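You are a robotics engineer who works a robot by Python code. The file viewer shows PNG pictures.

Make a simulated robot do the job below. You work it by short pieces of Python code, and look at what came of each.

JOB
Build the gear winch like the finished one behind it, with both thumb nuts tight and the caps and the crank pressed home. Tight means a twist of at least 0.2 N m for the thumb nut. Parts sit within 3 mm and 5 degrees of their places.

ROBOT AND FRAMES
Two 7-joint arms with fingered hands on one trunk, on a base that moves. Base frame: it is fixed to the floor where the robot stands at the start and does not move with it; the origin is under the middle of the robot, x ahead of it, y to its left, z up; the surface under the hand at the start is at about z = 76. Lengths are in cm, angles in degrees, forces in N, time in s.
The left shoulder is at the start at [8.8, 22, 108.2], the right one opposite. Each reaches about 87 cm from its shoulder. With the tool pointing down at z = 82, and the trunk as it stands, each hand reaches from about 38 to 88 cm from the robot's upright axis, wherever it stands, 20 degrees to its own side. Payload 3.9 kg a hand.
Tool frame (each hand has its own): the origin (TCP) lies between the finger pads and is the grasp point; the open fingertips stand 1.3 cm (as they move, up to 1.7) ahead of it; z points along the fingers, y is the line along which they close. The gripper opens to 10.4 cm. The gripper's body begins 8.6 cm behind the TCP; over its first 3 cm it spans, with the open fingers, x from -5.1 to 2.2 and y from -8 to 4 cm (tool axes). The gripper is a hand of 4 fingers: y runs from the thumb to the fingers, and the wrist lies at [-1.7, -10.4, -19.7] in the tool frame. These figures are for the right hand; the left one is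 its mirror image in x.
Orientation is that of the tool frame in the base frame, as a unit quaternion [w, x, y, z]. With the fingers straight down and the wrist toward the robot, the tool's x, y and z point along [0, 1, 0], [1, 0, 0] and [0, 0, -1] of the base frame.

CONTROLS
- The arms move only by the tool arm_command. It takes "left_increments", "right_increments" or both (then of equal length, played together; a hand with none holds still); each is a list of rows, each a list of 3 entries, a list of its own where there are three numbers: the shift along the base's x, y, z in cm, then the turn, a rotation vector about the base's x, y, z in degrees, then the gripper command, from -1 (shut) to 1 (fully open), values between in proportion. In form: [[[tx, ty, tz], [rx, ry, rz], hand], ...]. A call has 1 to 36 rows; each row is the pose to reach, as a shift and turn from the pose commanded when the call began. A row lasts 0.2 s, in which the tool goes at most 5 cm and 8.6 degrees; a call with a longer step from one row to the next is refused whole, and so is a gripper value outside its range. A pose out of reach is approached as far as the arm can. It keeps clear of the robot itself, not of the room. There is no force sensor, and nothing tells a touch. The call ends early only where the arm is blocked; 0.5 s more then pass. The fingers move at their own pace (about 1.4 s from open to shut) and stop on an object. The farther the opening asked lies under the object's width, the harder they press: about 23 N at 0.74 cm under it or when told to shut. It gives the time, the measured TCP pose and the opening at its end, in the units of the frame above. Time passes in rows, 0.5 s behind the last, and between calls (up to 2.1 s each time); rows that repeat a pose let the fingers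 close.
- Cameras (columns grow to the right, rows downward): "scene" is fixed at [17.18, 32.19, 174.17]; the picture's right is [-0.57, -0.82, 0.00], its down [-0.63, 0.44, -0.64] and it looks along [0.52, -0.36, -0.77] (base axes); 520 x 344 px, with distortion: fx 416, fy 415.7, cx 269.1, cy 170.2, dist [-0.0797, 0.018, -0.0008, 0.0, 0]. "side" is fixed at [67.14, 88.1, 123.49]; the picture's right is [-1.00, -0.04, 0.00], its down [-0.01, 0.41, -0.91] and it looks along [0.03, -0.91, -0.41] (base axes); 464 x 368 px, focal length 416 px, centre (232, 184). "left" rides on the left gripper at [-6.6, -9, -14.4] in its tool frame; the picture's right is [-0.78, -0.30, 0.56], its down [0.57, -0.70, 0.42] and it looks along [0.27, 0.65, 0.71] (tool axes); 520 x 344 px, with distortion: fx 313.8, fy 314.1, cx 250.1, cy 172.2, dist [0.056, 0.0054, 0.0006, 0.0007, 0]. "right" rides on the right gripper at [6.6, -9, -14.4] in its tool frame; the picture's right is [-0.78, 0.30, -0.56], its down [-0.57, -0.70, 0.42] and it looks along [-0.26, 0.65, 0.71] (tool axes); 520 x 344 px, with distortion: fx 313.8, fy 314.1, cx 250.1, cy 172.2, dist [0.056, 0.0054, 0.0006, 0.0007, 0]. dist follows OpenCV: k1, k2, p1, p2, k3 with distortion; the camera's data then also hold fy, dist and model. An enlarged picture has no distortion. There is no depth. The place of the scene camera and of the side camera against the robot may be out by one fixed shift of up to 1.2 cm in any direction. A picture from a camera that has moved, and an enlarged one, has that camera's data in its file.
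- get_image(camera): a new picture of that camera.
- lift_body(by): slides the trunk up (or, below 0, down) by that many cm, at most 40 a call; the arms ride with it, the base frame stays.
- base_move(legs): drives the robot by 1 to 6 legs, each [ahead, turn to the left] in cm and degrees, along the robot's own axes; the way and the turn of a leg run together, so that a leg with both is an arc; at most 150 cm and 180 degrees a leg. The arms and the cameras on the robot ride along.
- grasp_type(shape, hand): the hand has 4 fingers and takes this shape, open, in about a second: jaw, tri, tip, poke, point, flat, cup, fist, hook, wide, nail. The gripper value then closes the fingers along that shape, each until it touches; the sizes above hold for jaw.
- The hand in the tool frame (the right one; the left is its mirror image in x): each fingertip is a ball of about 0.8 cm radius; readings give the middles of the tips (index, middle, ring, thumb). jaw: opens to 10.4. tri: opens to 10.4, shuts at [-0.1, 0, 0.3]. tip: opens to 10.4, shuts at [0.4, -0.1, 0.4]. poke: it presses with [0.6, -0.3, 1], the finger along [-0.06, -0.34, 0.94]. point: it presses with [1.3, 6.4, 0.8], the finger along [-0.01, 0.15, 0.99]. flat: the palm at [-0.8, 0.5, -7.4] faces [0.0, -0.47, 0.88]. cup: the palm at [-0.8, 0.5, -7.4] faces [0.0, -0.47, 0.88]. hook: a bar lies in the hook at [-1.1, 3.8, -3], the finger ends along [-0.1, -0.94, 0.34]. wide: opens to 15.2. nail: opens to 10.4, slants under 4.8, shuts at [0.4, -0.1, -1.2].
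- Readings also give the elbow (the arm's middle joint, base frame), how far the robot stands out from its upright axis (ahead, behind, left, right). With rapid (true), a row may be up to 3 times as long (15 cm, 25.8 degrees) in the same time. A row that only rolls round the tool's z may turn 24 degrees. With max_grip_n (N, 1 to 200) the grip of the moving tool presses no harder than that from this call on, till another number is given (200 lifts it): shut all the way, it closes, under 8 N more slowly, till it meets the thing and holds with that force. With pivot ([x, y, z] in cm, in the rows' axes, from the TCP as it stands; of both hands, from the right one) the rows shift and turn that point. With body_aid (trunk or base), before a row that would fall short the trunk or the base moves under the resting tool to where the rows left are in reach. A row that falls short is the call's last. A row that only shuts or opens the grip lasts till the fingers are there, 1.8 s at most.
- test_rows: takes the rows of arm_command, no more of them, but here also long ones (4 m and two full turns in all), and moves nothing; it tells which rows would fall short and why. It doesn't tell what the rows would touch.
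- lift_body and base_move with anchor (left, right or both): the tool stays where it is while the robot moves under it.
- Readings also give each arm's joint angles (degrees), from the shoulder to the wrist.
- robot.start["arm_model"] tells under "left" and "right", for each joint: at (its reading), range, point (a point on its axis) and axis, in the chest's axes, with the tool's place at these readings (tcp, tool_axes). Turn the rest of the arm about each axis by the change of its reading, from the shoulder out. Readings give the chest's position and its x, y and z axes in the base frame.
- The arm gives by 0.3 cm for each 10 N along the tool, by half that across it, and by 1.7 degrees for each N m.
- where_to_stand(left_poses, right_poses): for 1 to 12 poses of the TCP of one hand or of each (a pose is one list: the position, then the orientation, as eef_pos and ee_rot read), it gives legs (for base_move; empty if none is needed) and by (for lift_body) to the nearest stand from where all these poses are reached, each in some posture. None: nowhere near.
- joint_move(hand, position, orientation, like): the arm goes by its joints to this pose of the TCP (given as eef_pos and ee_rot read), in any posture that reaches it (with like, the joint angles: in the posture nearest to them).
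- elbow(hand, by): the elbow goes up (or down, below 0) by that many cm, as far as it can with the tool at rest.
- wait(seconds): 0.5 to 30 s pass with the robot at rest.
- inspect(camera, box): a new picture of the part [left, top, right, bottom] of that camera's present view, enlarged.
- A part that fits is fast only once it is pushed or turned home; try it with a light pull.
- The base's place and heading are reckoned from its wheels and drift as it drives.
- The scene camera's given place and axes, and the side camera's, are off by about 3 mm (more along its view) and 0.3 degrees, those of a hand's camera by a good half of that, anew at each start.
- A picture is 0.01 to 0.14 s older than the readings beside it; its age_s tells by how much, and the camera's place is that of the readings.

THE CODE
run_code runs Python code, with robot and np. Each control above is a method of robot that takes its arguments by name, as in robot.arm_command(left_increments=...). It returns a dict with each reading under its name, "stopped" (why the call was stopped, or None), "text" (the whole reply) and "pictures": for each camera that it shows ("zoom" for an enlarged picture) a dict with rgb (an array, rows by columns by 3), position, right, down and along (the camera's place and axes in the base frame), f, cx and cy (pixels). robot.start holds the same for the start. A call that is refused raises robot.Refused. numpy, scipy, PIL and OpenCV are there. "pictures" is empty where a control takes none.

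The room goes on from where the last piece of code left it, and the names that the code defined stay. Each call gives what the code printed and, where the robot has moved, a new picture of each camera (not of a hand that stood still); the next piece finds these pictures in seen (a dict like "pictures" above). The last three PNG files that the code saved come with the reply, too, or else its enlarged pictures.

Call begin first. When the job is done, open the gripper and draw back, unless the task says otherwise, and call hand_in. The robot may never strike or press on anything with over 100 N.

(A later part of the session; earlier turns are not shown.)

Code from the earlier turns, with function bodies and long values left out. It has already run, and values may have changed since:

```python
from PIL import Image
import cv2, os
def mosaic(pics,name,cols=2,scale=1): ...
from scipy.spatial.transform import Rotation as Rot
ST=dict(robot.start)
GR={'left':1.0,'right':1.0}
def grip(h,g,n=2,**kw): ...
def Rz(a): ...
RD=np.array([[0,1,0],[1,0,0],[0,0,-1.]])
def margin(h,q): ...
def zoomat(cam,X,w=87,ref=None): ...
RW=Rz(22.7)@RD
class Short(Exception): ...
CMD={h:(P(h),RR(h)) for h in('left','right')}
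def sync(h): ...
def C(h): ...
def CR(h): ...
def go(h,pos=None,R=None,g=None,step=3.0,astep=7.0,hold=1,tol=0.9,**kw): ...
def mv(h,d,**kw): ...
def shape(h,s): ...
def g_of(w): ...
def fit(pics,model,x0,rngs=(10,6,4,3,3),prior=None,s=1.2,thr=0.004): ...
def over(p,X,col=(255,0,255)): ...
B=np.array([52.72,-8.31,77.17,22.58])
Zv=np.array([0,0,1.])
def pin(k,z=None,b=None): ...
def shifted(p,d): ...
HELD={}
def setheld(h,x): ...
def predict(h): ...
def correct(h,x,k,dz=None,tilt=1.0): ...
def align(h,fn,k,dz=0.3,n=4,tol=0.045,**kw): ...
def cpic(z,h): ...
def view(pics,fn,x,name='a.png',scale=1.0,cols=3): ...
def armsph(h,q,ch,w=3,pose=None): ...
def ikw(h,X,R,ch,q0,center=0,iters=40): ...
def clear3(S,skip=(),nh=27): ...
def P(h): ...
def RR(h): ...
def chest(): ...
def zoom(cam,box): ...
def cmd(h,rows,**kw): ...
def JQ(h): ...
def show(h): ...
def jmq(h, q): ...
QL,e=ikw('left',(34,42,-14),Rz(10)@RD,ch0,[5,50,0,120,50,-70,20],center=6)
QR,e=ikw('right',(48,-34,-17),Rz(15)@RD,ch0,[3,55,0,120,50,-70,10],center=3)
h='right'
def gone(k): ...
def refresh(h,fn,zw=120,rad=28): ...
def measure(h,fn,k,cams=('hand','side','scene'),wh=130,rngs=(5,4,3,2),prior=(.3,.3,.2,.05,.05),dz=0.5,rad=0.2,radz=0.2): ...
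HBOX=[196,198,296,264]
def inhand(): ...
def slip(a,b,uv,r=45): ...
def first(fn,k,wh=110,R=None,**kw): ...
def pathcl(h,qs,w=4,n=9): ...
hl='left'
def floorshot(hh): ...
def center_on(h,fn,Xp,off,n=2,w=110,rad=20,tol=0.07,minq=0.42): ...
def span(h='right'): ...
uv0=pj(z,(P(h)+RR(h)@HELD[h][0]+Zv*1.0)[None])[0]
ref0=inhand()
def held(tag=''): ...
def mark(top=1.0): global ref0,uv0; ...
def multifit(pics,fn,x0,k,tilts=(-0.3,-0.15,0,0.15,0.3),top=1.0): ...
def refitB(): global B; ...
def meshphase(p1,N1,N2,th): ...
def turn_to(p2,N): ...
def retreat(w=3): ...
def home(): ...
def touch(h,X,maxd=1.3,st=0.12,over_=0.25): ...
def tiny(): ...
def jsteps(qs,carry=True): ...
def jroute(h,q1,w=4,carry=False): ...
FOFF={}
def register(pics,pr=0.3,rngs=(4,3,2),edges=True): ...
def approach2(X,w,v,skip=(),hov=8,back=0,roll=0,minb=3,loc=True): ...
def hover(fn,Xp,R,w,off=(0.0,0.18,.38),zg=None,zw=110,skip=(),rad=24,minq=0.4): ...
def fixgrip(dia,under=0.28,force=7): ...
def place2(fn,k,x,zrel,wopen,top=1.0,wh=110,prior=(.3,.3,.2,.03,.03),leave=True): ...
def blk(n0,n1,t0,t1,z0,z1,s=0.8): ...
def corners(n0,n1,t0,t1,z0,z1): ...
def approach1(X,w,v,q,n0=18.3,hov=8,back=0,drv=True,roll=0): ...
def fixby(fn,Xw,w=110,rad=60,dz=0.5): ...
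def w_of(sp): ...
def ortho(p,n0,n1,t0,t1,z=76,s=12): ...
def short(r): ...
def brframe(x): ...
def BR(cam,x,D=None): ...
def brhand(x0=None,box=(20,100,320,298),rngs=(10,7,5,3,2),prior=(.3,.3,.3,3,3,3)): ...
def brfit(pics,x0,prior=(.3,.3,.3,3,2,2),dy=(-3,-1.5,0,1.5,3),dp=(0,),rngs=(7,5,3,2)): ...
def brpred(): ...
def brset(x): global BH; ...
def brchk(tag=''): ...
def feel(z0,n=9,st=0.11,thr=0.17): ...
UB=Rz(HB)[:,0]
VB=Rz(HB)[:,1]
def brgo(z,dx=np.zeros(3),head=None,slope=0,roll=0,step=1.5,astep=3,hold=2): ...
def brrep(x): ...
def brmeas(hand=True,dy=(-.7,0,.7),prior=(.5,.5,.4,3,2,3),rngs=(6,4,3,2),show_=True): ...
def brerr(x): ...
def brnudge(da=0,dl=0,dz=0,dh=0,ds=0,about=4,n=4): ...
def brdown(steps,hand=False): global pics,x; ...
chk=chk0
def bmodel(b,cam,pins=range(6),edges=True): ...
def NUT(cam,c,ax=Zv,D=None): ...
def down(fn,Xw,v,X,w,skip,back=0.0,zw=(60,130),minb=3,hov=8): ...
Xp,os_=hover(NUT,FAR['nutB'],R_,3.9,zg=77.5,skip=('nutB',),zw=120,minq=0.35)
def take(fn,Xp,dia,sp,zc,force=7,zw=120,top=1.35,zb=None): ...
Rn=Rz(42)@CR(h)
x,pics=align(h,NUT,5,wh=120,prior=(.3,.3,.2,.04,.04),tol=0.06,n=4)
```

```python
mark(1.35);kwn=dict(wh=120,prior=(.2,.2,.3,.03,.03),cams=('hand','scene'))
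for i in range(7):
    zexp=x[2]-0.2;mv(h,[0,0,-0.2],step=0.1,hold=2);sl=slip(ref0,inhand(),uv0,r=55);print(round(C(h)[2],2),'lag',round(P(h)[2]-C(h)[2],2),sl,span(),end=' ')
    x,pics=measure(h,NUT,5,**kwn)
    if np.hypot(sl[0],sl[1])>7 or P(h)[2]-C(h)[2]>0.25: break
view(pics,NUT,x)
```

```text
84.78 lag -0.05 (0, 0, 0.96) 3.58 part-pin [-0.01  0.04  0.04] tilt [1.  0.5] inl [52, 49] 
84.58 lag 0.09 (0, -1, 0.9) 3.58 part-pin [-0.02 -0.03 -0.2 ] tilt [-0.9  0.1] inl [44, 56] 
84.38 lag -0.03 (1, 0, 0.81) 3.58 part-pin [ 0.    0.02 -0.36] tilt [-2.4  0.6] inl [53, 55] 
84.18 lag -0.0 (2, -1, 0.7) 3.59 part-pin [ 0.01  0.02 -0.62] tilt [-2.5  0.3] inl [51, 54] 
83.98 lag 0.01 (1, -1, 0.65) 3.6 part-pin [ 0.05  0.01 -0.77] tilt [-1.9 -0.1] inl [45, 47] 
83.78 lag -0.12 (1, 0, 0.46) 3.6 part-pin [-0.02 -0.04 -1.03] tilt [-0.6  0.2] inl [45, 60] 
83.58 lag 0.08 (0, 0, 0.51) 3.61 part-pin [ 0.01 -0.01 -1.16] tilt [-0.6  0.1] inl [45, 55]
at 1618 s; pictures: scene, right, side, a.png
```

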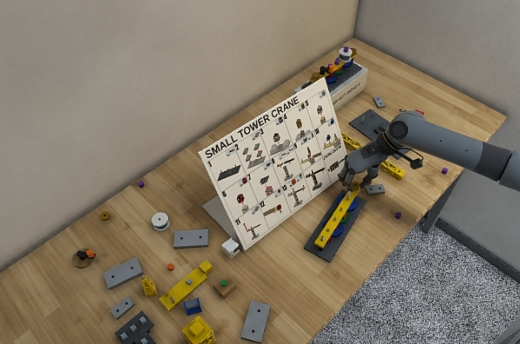

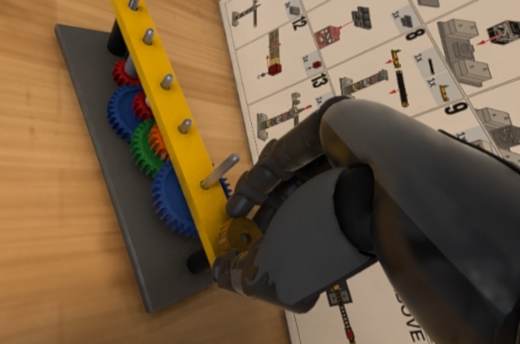

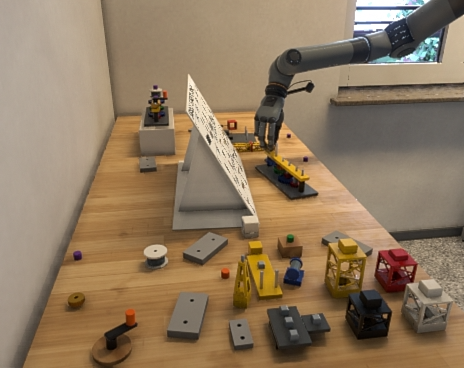

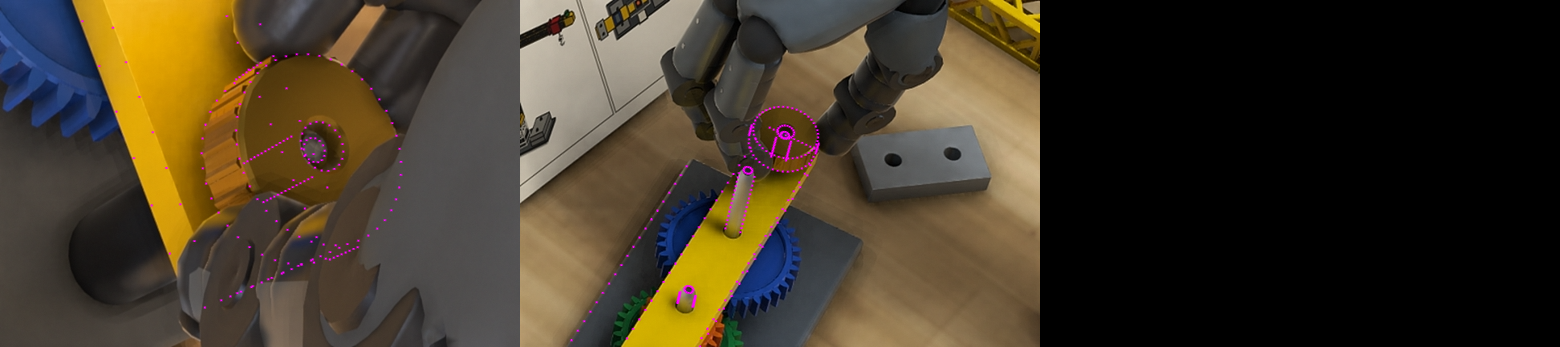

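```python
ref1=inhand();ims=[]
for i in range(4):
    mv(h,[0,0,-0.12],step=0.06,hold=2);sl=slip(ref1,inhand(),uv0,r=55);print(round(C(h)[2],2),'lag',round(P(h)[2]-C(h)[2],2),sl,span(),end=' ')
    x,pics=measure(h,NUT,5,**kwn);ims.append(zoom(h,HBOX))
    if np.hypot(sl[0],sl[1])>7 or P(h)[2]-C(h)[2]>0.25: break
mosaic(ims+[zoomat('side',pin(5),30)],'a.png',cols=3)
```

```text
83.46 lag 0.01 (2, -5, 0.35) 3.67 part-pin [ 0.08  0.05 -1.3 ] tilt [-0.6  0.4] inl [47, 53] 
83.34 lag 0.08 (5, -5, 0.35) 3.65 part-pin [ 0.05  0.04 -1.29] tilt [-0.7  0.3] inl [51, 54]
at 1621 s; pictures: scene, side, a.png
```

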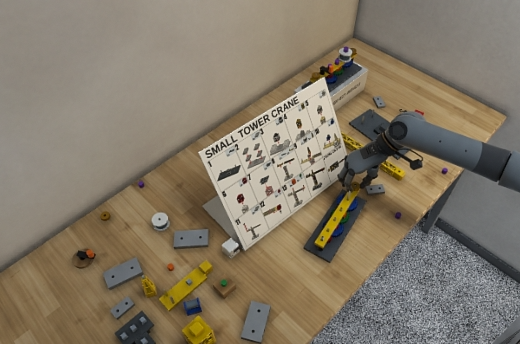

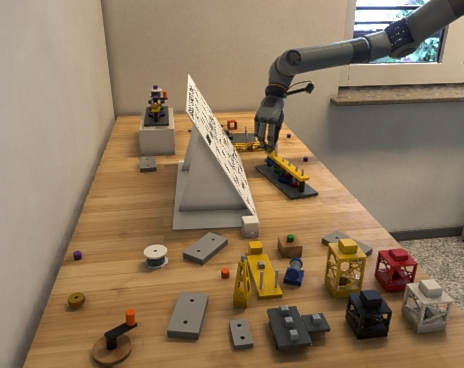

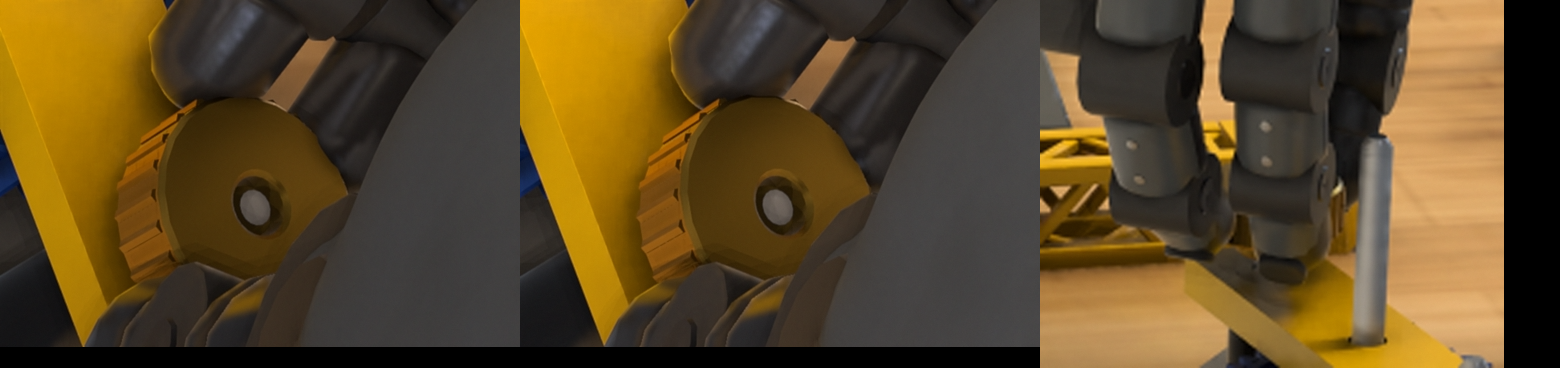

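```python
def tipcentre(hh=None):
    f=np.array(ST[(hh or h)+'_fingertips'])[[0,1,3],:2];A=2*(f[1:]-f[0]);b=(f[1:]**2).sum(1)-(f[0]**2).sum();return np.linalg.solve(A,b)
def twist(hh,deg,off,dz=0,astep=6,hold=1,g=None):
    p0=C(hh).copy();R0=CR(hh).copy();piv=p0+R0@np.r_[off,0];n=int(np.ceil(abs(deg)/astep));g=GR[hh] if g is None else g
    rows=[[(piv+Rz(deg*i/n)@(p0-piv)-p0+[0,0,dz*i/n]).tolist(),[0,0,deg*i/n],g] for i in range(1,n+1)]
    r=cmd(hh,rows+[rows[-1]]*hold)
    if r.get('stopped'): print(r['text'][:300]);sync(hh);raise Short('stopped')
def basecheck():
    ps=[register([zoomat(c,pin(k,3),w)],0.03,(4,3,2),False)[0][0] for c,k,w in(('side',2,62),('scene',1,66))]
    md=lambda x,p:bmodel([B[0]+x[0],B[1]+x[1],B[2],B[3]+x[2]],p['position'])
    y,q_=fit(ps,md,[0,0,0],rngs=(6,4,3,2));return y,q_
print(tipcentre(),HELD[h][0],basecheck())
offn=np.array([-0.14,0.05]);ims=[]
for i in range(3):
    twist(h,-31,offn,-0.02);print(np.round(np.degrees(Rot.from_matrix(RR(h)@CR(h).T).as_rotvec()),1),P(h)-C(h),tipcentre(),span(),basecheck());ims.append(zoom(h,HBOX))
x,pics=measure(h,NUT,5,wh=120,prior=(.2,.2,.3,.03,.03),rad=0.3)
mosaic(ims+[over(p,NUT(p['position'],x[:3],np.r_[x[3:],1])[0]) for p in pics],'a.png',cols=3)
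```

```text
[-0.19  0.05] [0.06 0.01 1.47] (array([-0.01, -0.02,  0.07]), [267, 144])
[ 0.  -0.1 -0.3] [-0.15  0.31  0.1 ] [-0.27  0.06] 3.69 (array([-0.01, -0.01,  0.08]), [273, 140])
[ 0.1  0.2 -0.4] [-0.16  0.18  0.02] [-0.24  0.06] 3.68 (array([ 0.  , -0.01, -0.02]), [260, 138])
[ 0.2 -0.2 -0.1] [-0.15  0.19  0.02] [-0.13  0.09] 3.75 (array([-0.01, -0.01,  0.03]), [242, 148])
part-pin [ 0.   -0.05 -1.24] tilt [1.  1.2] inl [50, 58, 18]
at 1625 s; pictures: scene, right, side, a.png
```

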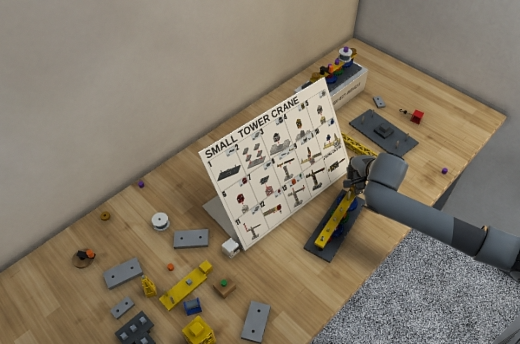

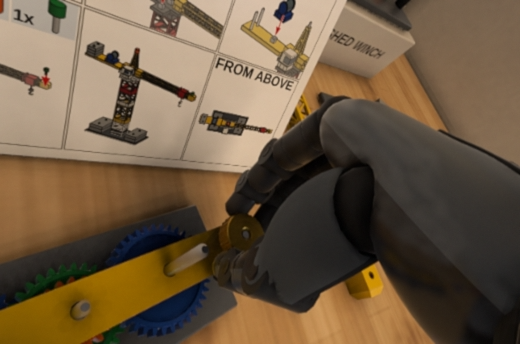

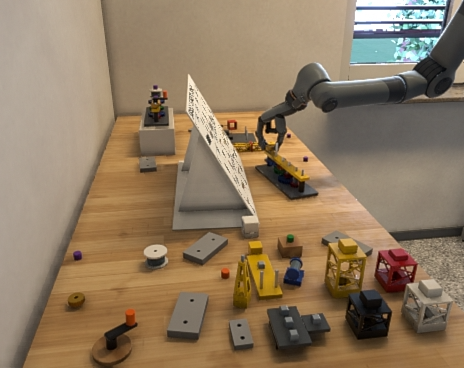

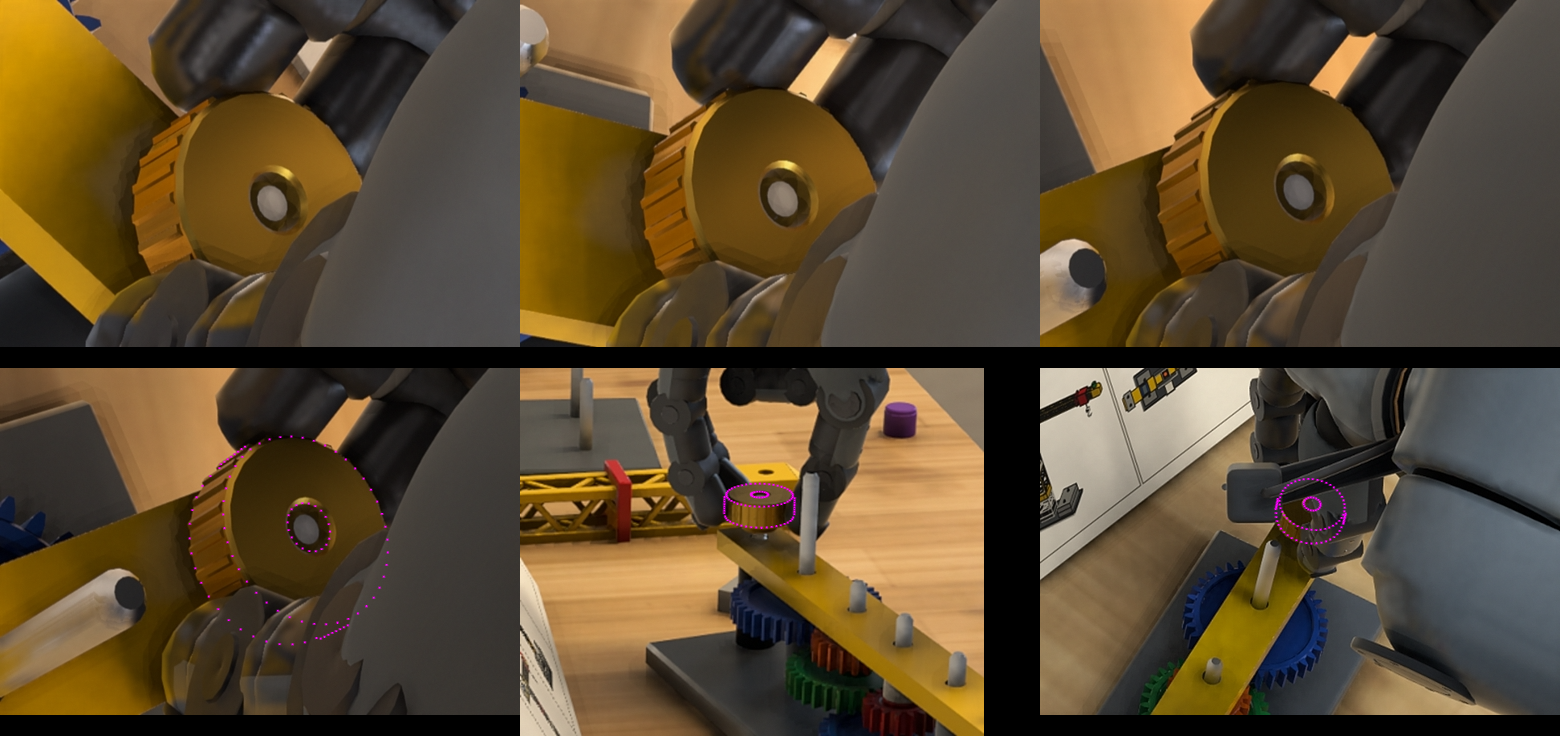

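```python
show(hl);print(ST['left_shape'],QL)
XH=pin(0,4.39)+UB*1.6
for yw in (-15,-30,-45):
    RL=Rz(yw)@RD;tl=XH-RL@np.array([-0.6,-0.3,1.0]);ql,e=ikw(hl,tl,RL,chest(),JQ(hl));SL=armsph(hl,ql,chest(),1.0)
    dm=[]
    for ya in (65,22,-28):
        qr,e2=ikw(h,C(h),Rz(ya)@RD,chest(),JQ(h));SR=armsph(h,qr,chest(),3.3);dm.append(round(float((np.linalg.norm(SL[:,None,:3]-SR[None,:,:3],axis=2)-SL[:,None,3]-SR[None,:,3]).min()),1))
    print(yw,ql.round(0),round(e,2),round(margin(hl,ql)),clear3(SL,('winch',)),dm)
tiny()
```

```text
left [ 31.52  49.28 112.02] nt [40.15 42.54] open 0.0 J [-36, 48, 51, 141, 64, -89, 27]
fist [-36.86  48.99  51.62 141.    65.6  -88.38  27.33]
-15 [ 32.   9. -64.  79.   1. -62.  59.] 0.0 32 (49.3, 10.3, 'board', 18.2) [10.1, 6.8, -0.1]
-30 [ 33.  12. -63.  80.  10. -54.  42.] 0.0 35 (49.1, 10.5, 'board', 17.3) [9.6, 9.7, 2.7]
-45 [ 35.  14. -62.  81.  24. -49.  22.] 0.0 37 (49.1, 10.5, 'board', 16.3) [8.7, 10.9, 3.7]
at 1625 s; pictures: t.png
```

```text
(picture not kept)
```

```python
zs0=zoomat('side',pin(5),30);NB=[zs0]
grip(h,g_of(3.3),3);twist(h,93,offn,0,astep=8);show(h)
shape(hl,'poke');print(ST['left_fingertips'],ST['left_opening'])
RL=Rz(-50)@RD;PK=np.array([-0.6,-0.3,1.0]);tl=XH-RL@PK
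go(hl,[45,25,108],Rz(-25)@RD);go(hl,tl+[0,0,14],RL);show(hl);go(hl,tl+[0,0,3],RL,step=2,hold=2);show(hl)
print(ST['left_fingertips'],ST['left_shape'])
tip=P(hl)+RR(hl)@PK
mosaic([over(zoomat(c,tip,w),np.array([tip,XH])) for c,w in(('side',60),('scene',70))]+[over(zoomat(hl,tip,200),np.array([tip,XH]))],'a.png',cols=3)
```

```text
right [ 59.89 -25.8   83.27] nt [ 54.04 -36.5 ] open 3.13 J [26, 46, -31, 77, 84, -58, -55]
[[-0.59, -0.66, 0.08], [1.15, -0.28, -4.3], [3.03, -0.66, -5.05], [-1.67, 0.22, -3.26]] 0.0
left [ 35.67  42.2  110.91] nt [42.91 34.81] open 0.0 J [-67, 72, 59, 144, 73, -57, 35]

Traceback (most recent call last):
  File "code199", line 5, in <module>
    go(hl,[45,25,108],Rz(-25)@RD);go(hl,tl+[0,0,14],RL);show(hl);go(hl,tl+[0,0,3],RL,step=2,hold=2);show(hl)
    ~~^^^^^^^^^^^^^^^^^^^^^^^^^^^
  File "code20", line 22, in go
    show(h);print(r['text'][:300] if r.get('stopped') else '');sync(h);raise Short(f'{h} short {P(h)-pos} {ea:.1f}')
                                                                       ^^^^^^^^^^^^^^^^^^^^^^^^^^^^^^^^^^^^^^^^^^^^^
Short: left short [-9.33 17.2   2.91] 33.3
at 1634 s; pictures: scene, right, left, side, 2542_zoom.png
```

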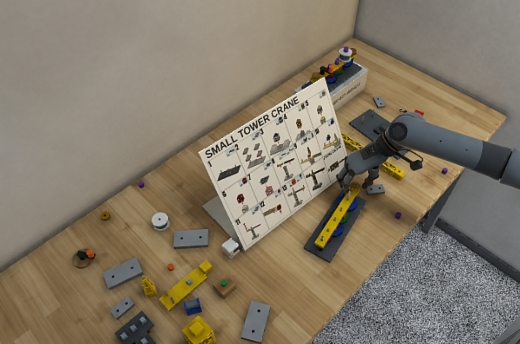

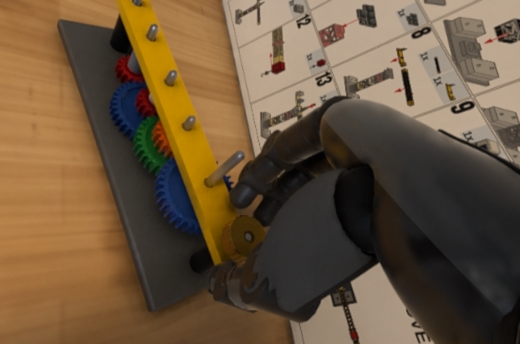

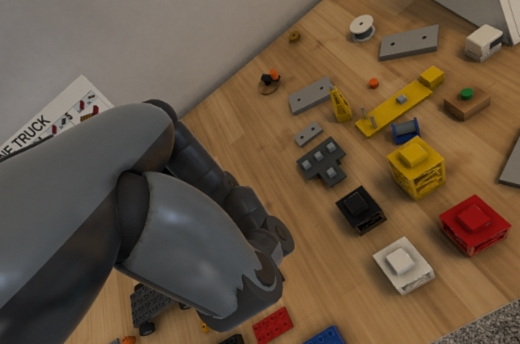

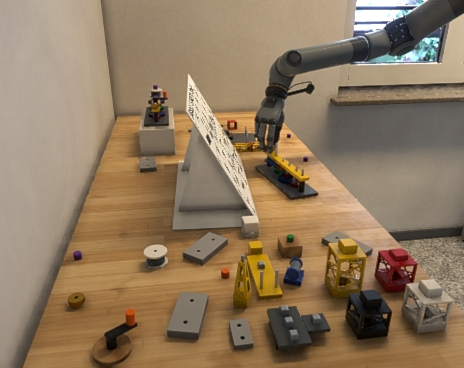

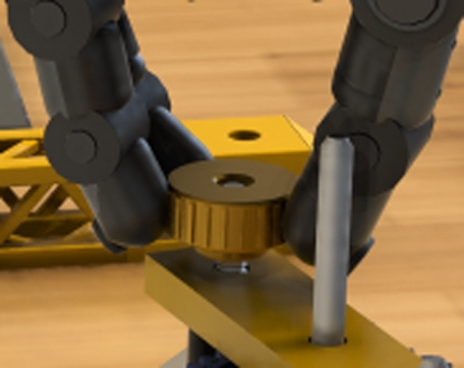

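```python
q1,e=ikw(hl,tl+[0,0,14],RL,chest(),[35,25,-55,100,24,-60,22]);print(q1.round(0),e)
qm,e=ikw(hl,np.array([54,25,104.]),Rz(-25)@RD,chest(),QR);print(qm.round(0),e)
print(pathcl(hl,[JQ(hl),qm,q1],1,9))
jmq(hl,qm);show(hl);jmq(hl,q1);show(hl);go(hl,tl+[0,0,3],RL,step=2,hold=2);show(hl)
print(ST['left_fingertips'],ST['left_shape'])
tip=P(hl)+RR(hl)@PK
mosaic([over(zoomat(c,tip,w),np.array([tip,XH])) for c,w in(('side',60),('scene',70))]+[over(zoomat(hl,tip,200),np.array([tip,XH]))],'a.png',cols=3)
```

```text
[ 42.  20. -55.  99.  35. -67.  19.] 0.015810590137972796
[ 17.  62. -20. 123.  56. -67.  19.] 0.001397889634776169
(12.2, np.float64(96.16365773564274), np.float64(42.68160502237154))
left [ 53.88  24.99 104.05] nt [57.6  14.51] open 0.0 J [16, 62, -19, 123, 55, -67, 18]
left [53.97 -9.7  96.8 ] nt [ 51.22 -19.58] open 0.0 J [42, 19, -55, 99, 35, -67, 19]
left [54.1  -9.66 85.61] nt [ 51.35 -19.57] open 0.0 J [36, 16, -60, 85, 30, -53, 16]
[[-0.65, -0.99, -0.07], [1.1, -0.26, -4.6], [3.02, -0.65, -5.3], [-1.79, -0.21, -3.43]] poke
at 1642 s; pictures: scene, left, side, a.png
```

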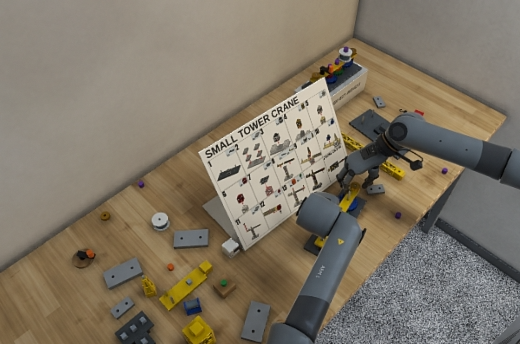

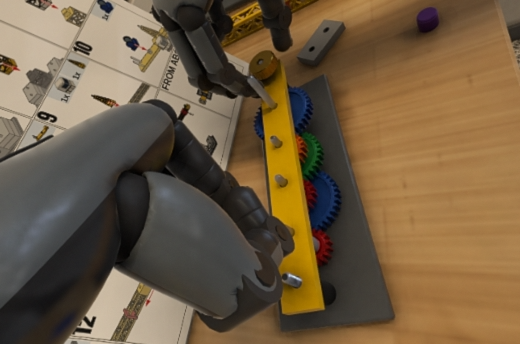

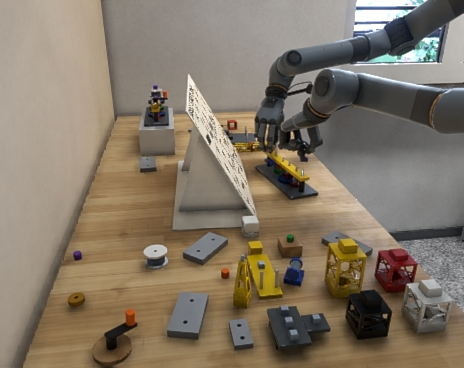

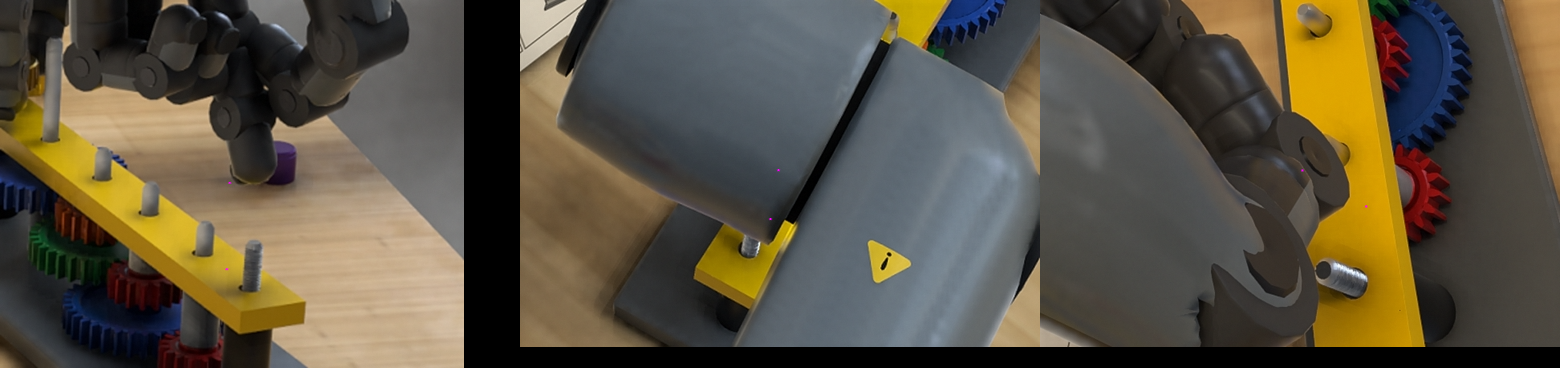

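```python
PK=np.array([-0.63,-0.7,0.95]);tl=XH-RL@PK
go(hl,tl+[0,0,0.6],RL,step=0.8,hold=2);ims=[zoomat('side',XH+Zv,40)]
for i in range(7):
    mv(hl,[0,0,-0.2],step=0.1,hold=1);f=np.array(ST['left_fingertips'][0]);print(round(C(hl)[2]-tl[2],2),'lag',(P(hl)-C(hl)).round(2),f)
    if P(hl)[2]-C(hl)[2]-f[2]-0.07>0.42: break
ims+=[zoomat('side',XH+Zv,40),zoomat(hl,XH,160)];mosaic(ims,'a.png',cols=3)
```

```text
0.4 lag [-0.05  0.07  0.02] [-0.65 -0.99 -0.07]
0.2 lag [-0.01 -0.    0.11] [-0.65 -0.99 -0.07]
-0.0 lag [-0.06 -0.08  0.15] [-0.65 -0.99 -0.07]
-0.2 lag [ 0.01 -0.12  0.14] [-0.65 -0.9  -0.1 ]
-0.4 lag [-0.03  0.15  0.67] [-0.69  0.02  0.29]
left [54.32 -9.85 82.83] nt [ 51.54 -19.8 ] open 0.0 J [36, 14, -61, 79, 29, -48, 14]

Traceback (most recent call last):
  File "code201", line 4, in <module>
    mv(hl,[0,0,-0.2],step=0.1,hold=1);f=np.array(ST['left_fingertips'][0]);print(round(C(hl)[2]-tl[2],2),'lag',(P(hl)-C(hl)).round(2),f)
    ~~^^^^^^^^^^^^^^^^^^^^^^^^^^^^^^^
  File "code20", line 24, in mv
    def mv(h,d,**kw): return go(h,C(h)+np.array(d,float),**kw)
                             ~~^^^^^^^^^^^^^^^^^^^^^^^^^^^^^^^
  File "code20", line 22, in go
    show(h);print(r['text'][:300] if r.get('stopped') else '');sync(h);raise Short(f'{h} short {P(h)-pos} {ea:.1f}')
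                                                                       ^^^^^^^^^^^^^^^^^^^^^^^^^^^^^^^^^^^^^^^^^^^^^
Short: left short [0.06 0.07 0.92] 0.6
at 1651 s; pictures: scene, left, side, 2556_zoom.png
```

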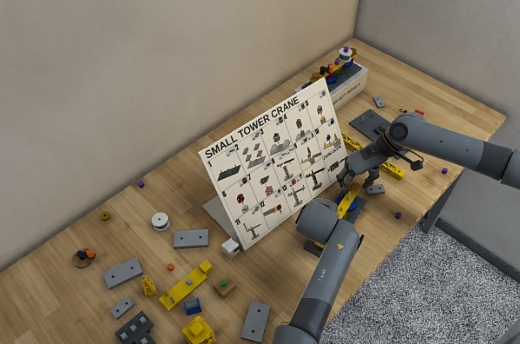

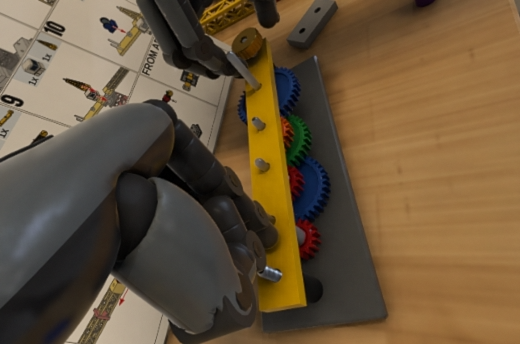

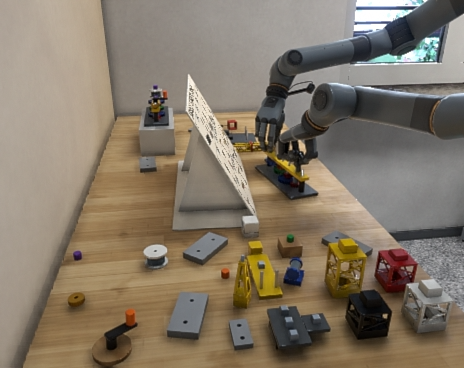

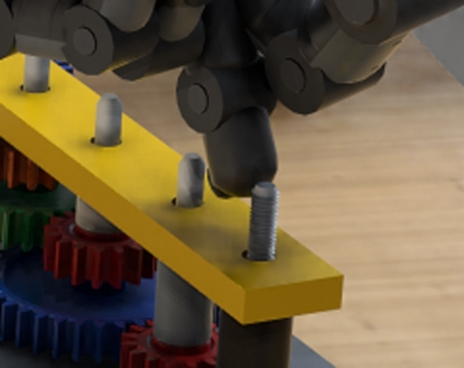

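```python
CMD[hl]=(tl+[0,0,-0.6],RL)
mv(hl,[0,0,0.45],step=0.15,hold=2);print((P(hl)-C(hl)).round(2),ST['left_fingertips'][0])
print(basecheck())
mosaic([zoomat('side',XH+Zv,40),zoomat(hl,XH,160),zoomat('side',pin(5),30)],'a.png',cols=3)
```

```text
[0.03 0.12 0.5 ] [-0.69, 0.02, 0.29]
(array([-0.01,  0.03,  0.01]), [184, 40])
at 1652 s; pictures: scene, side, a.png
```

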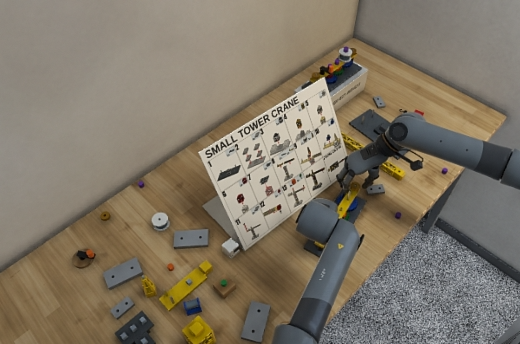

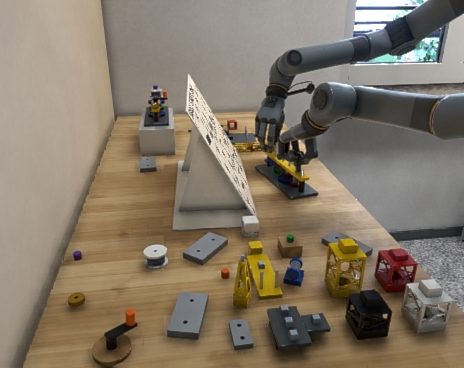

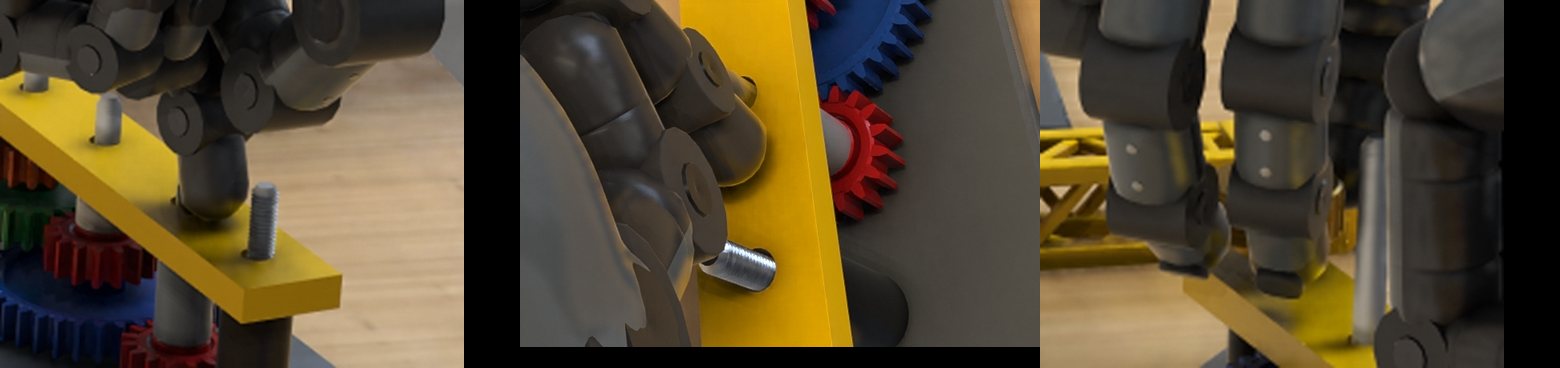

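```python
def stroke(hh,deg,off,wg=1.83,force=7,dz=-0.04,back=True,look=None,parts=1):
    grip(hh,g_of(wg) if wg>0 else -1,4,max_grip_n=force);a=zoom(hh,HBOX if hh=='right' else HBOXL);log=[]
    for i in range(parts):
        twist(hh,-deg/parts,off,dz/parts,astep=6 if parts==1 else 3);log.append(round(float(np.degrees(Rot.from_matrix(RR(hh)@CR(hh).T).as_rotvec())[2]),2))
    b=zoom(hh,HBOX if hh=='right' else HBOXL);print(' lag deg',log,(P(hh)-C(hh)).round(2),'span',span(hh),tipcentre(hh).round(2))
    c=look() if look else None
    if back: grip(hh,g_of(3.3),3);twist(hh,deg,off,0,astep=8)
    return [a,b]+([c] if c is not None else [])
print(HBOX);HBOXL=[500-HBOX[2],HBOX[1],500-HBOX[0],HBOX[3]]
look5=lambda:zoomat('side',pin(5),30)
ims=[]
for i in range(3): ims+=stroke(h,82,offn,look=look5)
print(basecheck());mosaic(ims,'a.png',cols=3)
```

```text
[196, 198, 296, 264]
 lag deg [-0.16] [-0.1   0.22  0.02] span 3.62 [-0.23  0.09]
 lag deg [-0.38] [-0.21  0.16  0.01] span 3.39 [-0.27  0.2 ]
 lag deg [-0.32] [-0.07  0.23  0.08] span 3.53 [-0.38  0.02]
(array([-0.  ,  0.03,  0.07]), [205, 35])
at 1681 s; pictures: scene, side, a.png
```

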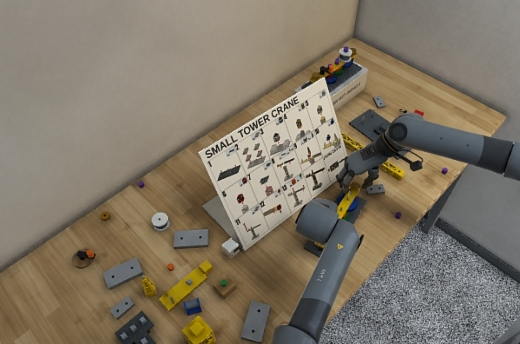

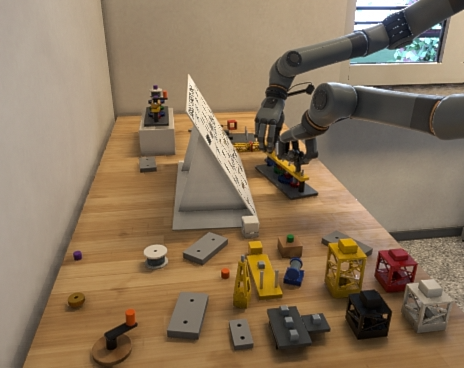

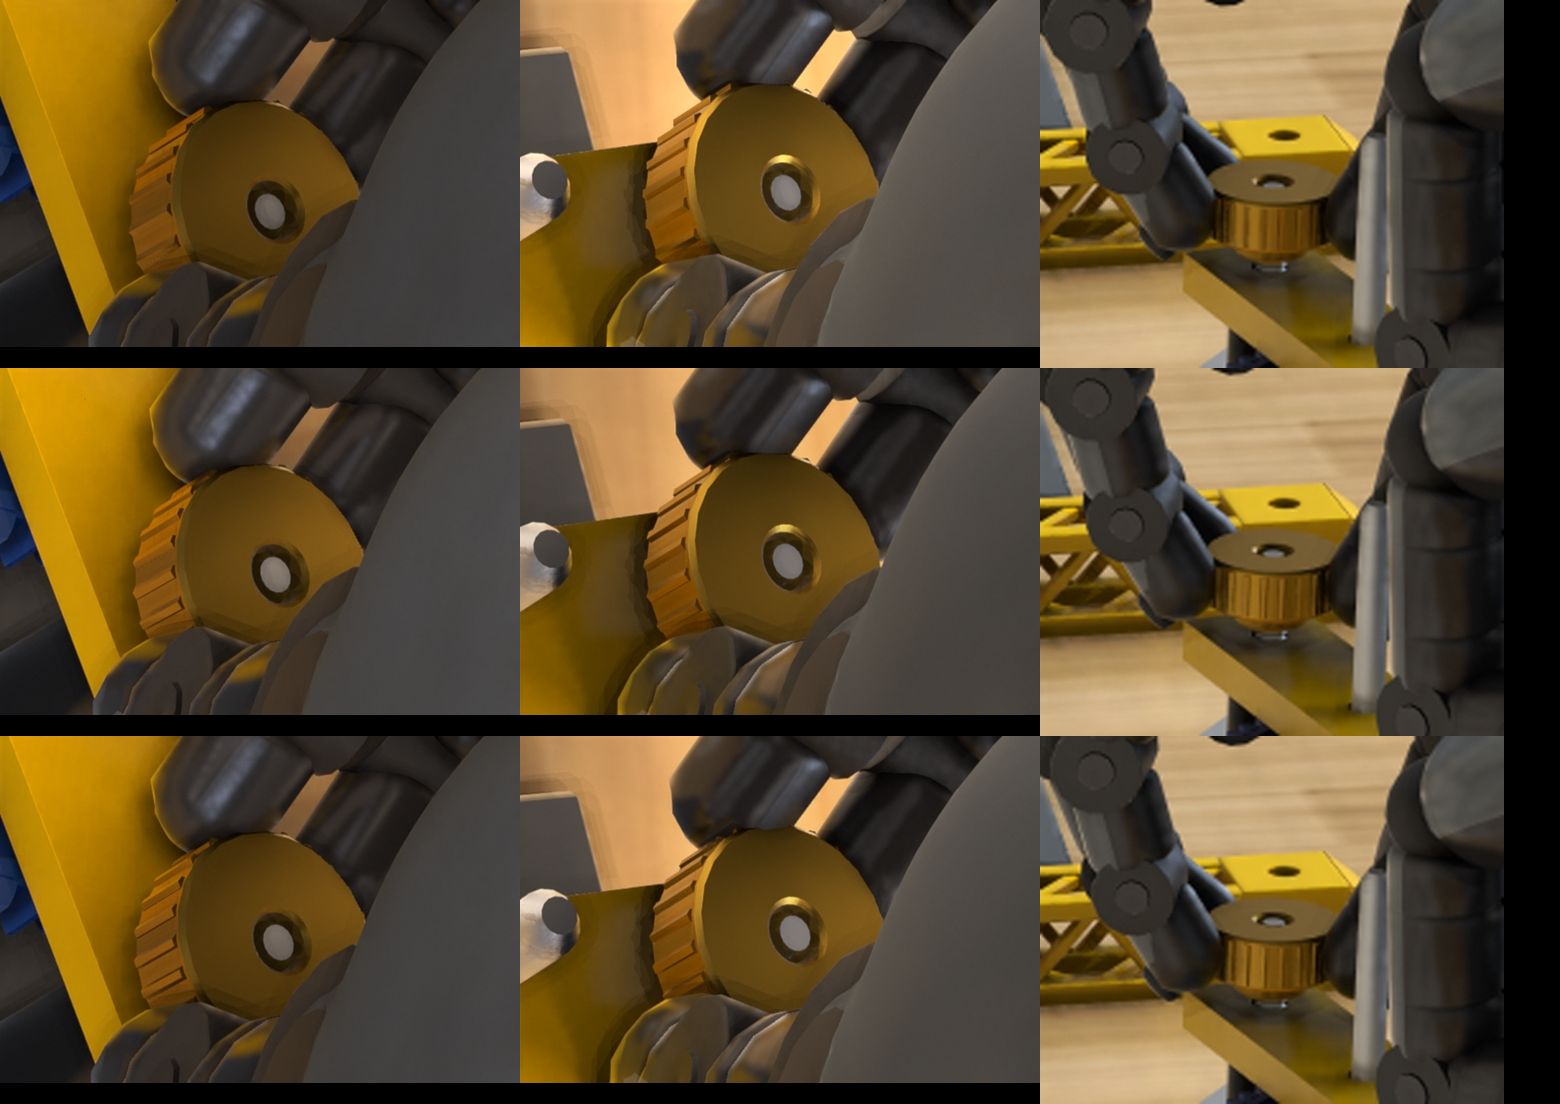

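```python
def nutz(p,k,x0=None):
    z0=4.7 if x0 is None else x0
    md=lambda x,p:NUT(p['position'],pin(k,x[0])+VB*x[1])
    best=None
    for dz in (-0.15,0,0.15):
        y,q_=fit([shifted(p,FOFF['side'])],md,[z0+dz,0],rngs=(6,4,3))
        if best is None or q_[0]>best[1]: best=(y,q_[0])
    return best
NB+=ims[2::3]
for p in NB: print(nutz(p,5))
from scipy.ndimage import map_coordinates
def prof(p,x0=222,x1=246):
    g=p['rgb'].astype(float)[:,x0:x1].mean(1);return g
import PIL.Image as I_
crop=[cv2.resize(np.ascontiguousarray(p['rgb'][140:300,160:310]),None,fx=2.6,fy=2.6,interpolation=cv2.INTER_CUBIC) for p in NB]
for c in crop:
    for yy in (56,110,320): cv2.line(c,(0,yy),(c.shape[1],yy),(0,255,0),1)
Image.fromarray(np.hstack(crop)).save('a.png')
```

```text
(array([4.8 , 0.02]), 41)
(array([ 4.72, -0.04]), 43)
(array([4.68, 0.02]), 35)
(array([4.73, 0.01]), 38)
at 1681 s; pictures: a.png
```

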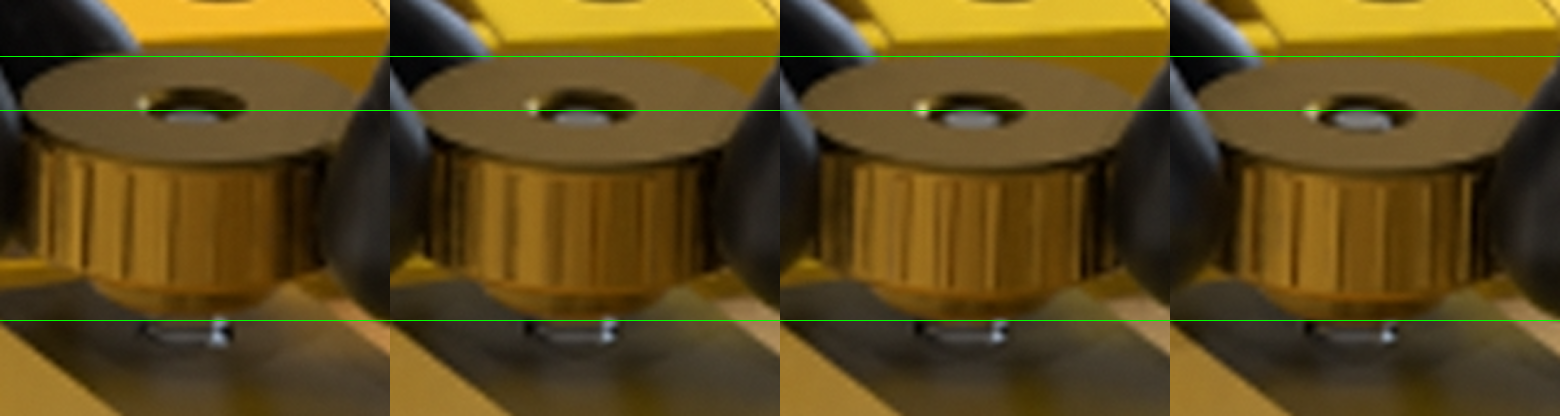

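```python
def edgerow(p,r0=192,r1=232,x0=222,x1=246):
    g=gaussian_filter1d(p['rgb'].astype(float)[:,x0:x1].mean((1,2)),1.0);i=r0+int(np.argmin(g[r0:r1]));a,b,c=g[i-1:i+2];return round(i+0.5*(a-c)/(a-2*b+c),1)
from scipy.ndimage import gaussian_filter1d
print([edgerow(p) for p in NB])
for i in range(7):
    o=stroke(h,82,offn,look=look5,dz=-0.022);NB.append(o[2]);print(edgerow(o[2]))
print(basecheck(),P(hl)-C(hl))
crop=[cv2.resize(np.ascontiguousarray(p['rgb'][140:300,160:310]),None,fx=2.6,fy=2.6,interpolation=cv2.INTER_CUBIC) for p in NB[-7::2]]
Image.fromarray(np.hstack(crop)).save('a.png');mosaic(o[:2],'b.png',cols=2)
```

```text
[np.float64(203.4), np.float64(204.8), np.float64(205.6), np.float64(206.6)]
 lag deg [-0.32] [-0.22  0.09 -0.07] span 3.74 [-0.11  0.18]
207.5
 lag deg [-0.22] [-0.14  0.23  0.04] span 3.57 [-0.31 -0.  ]
208.4
 lag deg [-0.32] [-0.27  0.2   0.  ] span 3.45 [-0.26  0.18]
209.6
 lag deg [-0.16] [-0.08  0.16  0.1 ] span 3.34 [-0.24  0.15]
210.5
 lag deg [-0.22] [-0.04  0.13  0.09] span 3.46 [-0.24  0.13]
211.4
 lag deg [-0.32] [-0.04  0.27  0.19] span 3.47 [-0.33  0.07]
212.7
 lag deg [-0.22] [-0.11  0.13  0.12] span 3.62 [-0.26  0.03]
213.3
(array([-0.01, -0.06,  0.14]), [202, 33]) [-0.11  0.2   0.44]
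at 1747 s; pictures: scene, right, side, a.png, b.png
```

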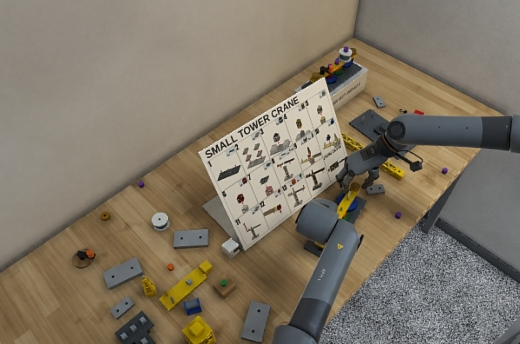

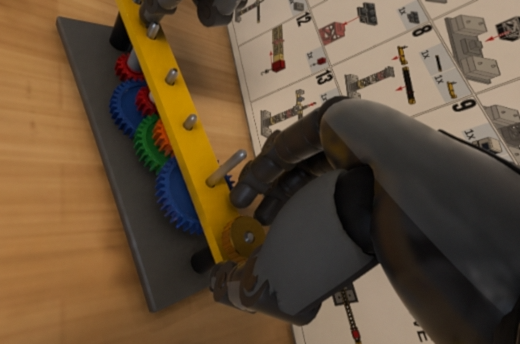

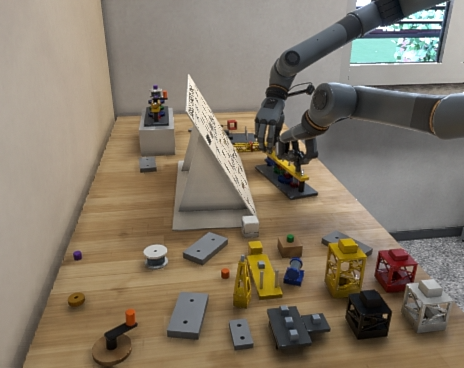

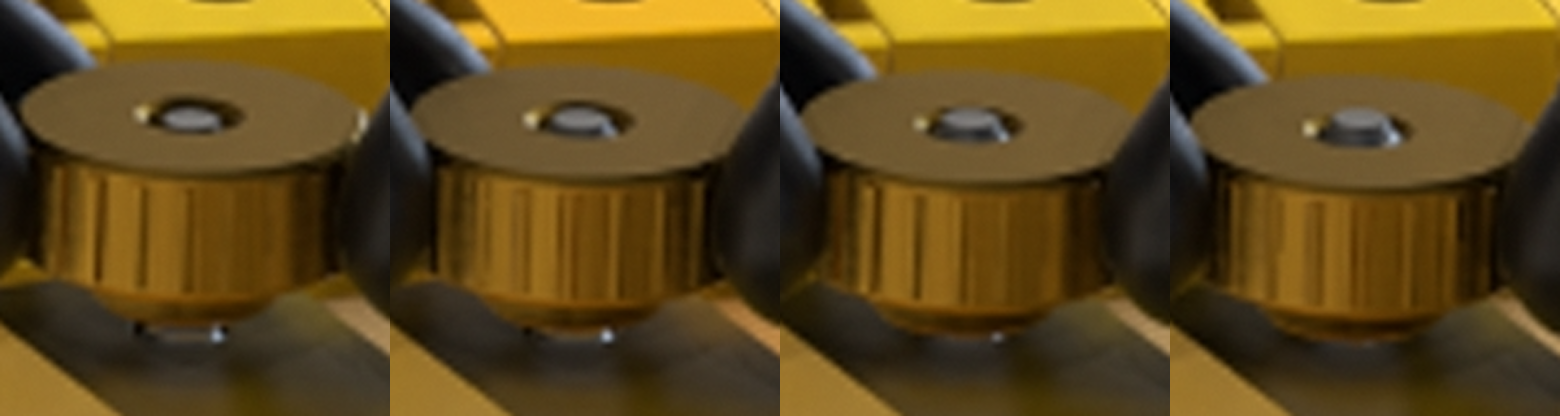

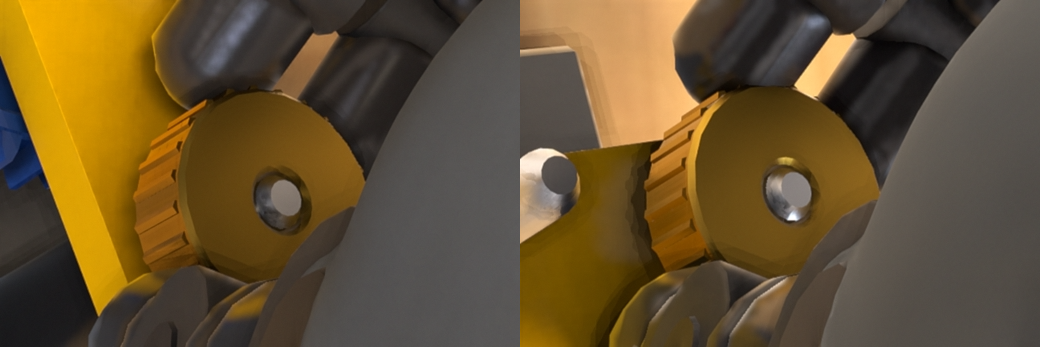

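```python
show(h);ER=[edgerow(p) for p in NB]
for i in range(11):
    o=stroke(h,82,offn,look=look5,dz=0);NB.append(o[2]);ER.append(edgerow(o[2]));print(ER[-1])
    if ER[-1]-ER[-3]<0.8: break
print(basecheck(),P(hl)-C(hl));show(h)
crop=[cv2.resize(np.ascontiguousarray(p['rgb'][140:300,160:310]),None,fx=2.6,fy=2.6,interpolation=cv2.INTER_CUBIC) for p in NB[-4:]]
Image.fromarray(np.hstack(crop)).save('a.png');mosaic(o[:2],'b.png',cols=2)
```

```text
right [ 59.97 -25.93  82.96] nt [ 54.09 -36.65] open 3.44 J [44, 59, -65, 76, 111, -40, -59]
 lag deg [-0.38] [-0.09  0.27  0.09] span 3.37 [-0.28  0.14]
214.5
 lag deg [-0.22] [-0.13  0.19  0.  ] span 3.44 [-0.23  0.19]
215.6
 lag deg [-0.06] [-0.2   0.16  0.18] span 3.56 [-0.35  0.07]
216.4
 lag deg [0.1] [-0.09  0.24  0.03] span 3.45 [-0.34  0.08]
217.4
 lag deg [-0.06] [-0.01  0.19 -0.05] span 3.57 [-0.27  0.07]
218.4
 lag deg [0.2] [-0.01  0.22 -0.12] span 3.42 [-0.42  0.05]
219.2
 lag deg [-0.22] [-0.05  0.34  0.11] span 3.51 [-0.32  0.15]
220.1
 lag deg [-0.32] [-0.    0.31  0.07] span 3.53 [-0.56  0.03]
220.6
 lag deg [-0.06] [-0.04  0.14 -0.05] span 3.6 [-0.42 -0.02]
220.5
(array([ 0.  , -0.09,  0.16]), [194, 43]) [0.01 0.15 0.49]
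right [ 59.99 -25.76  83.04] nt [ 54.14 -36.49] open 3.39 J [52, 61, -76, 75, 121, -37, -63]
at 1836 s; pictures: scene, side, a.png, b.png
```

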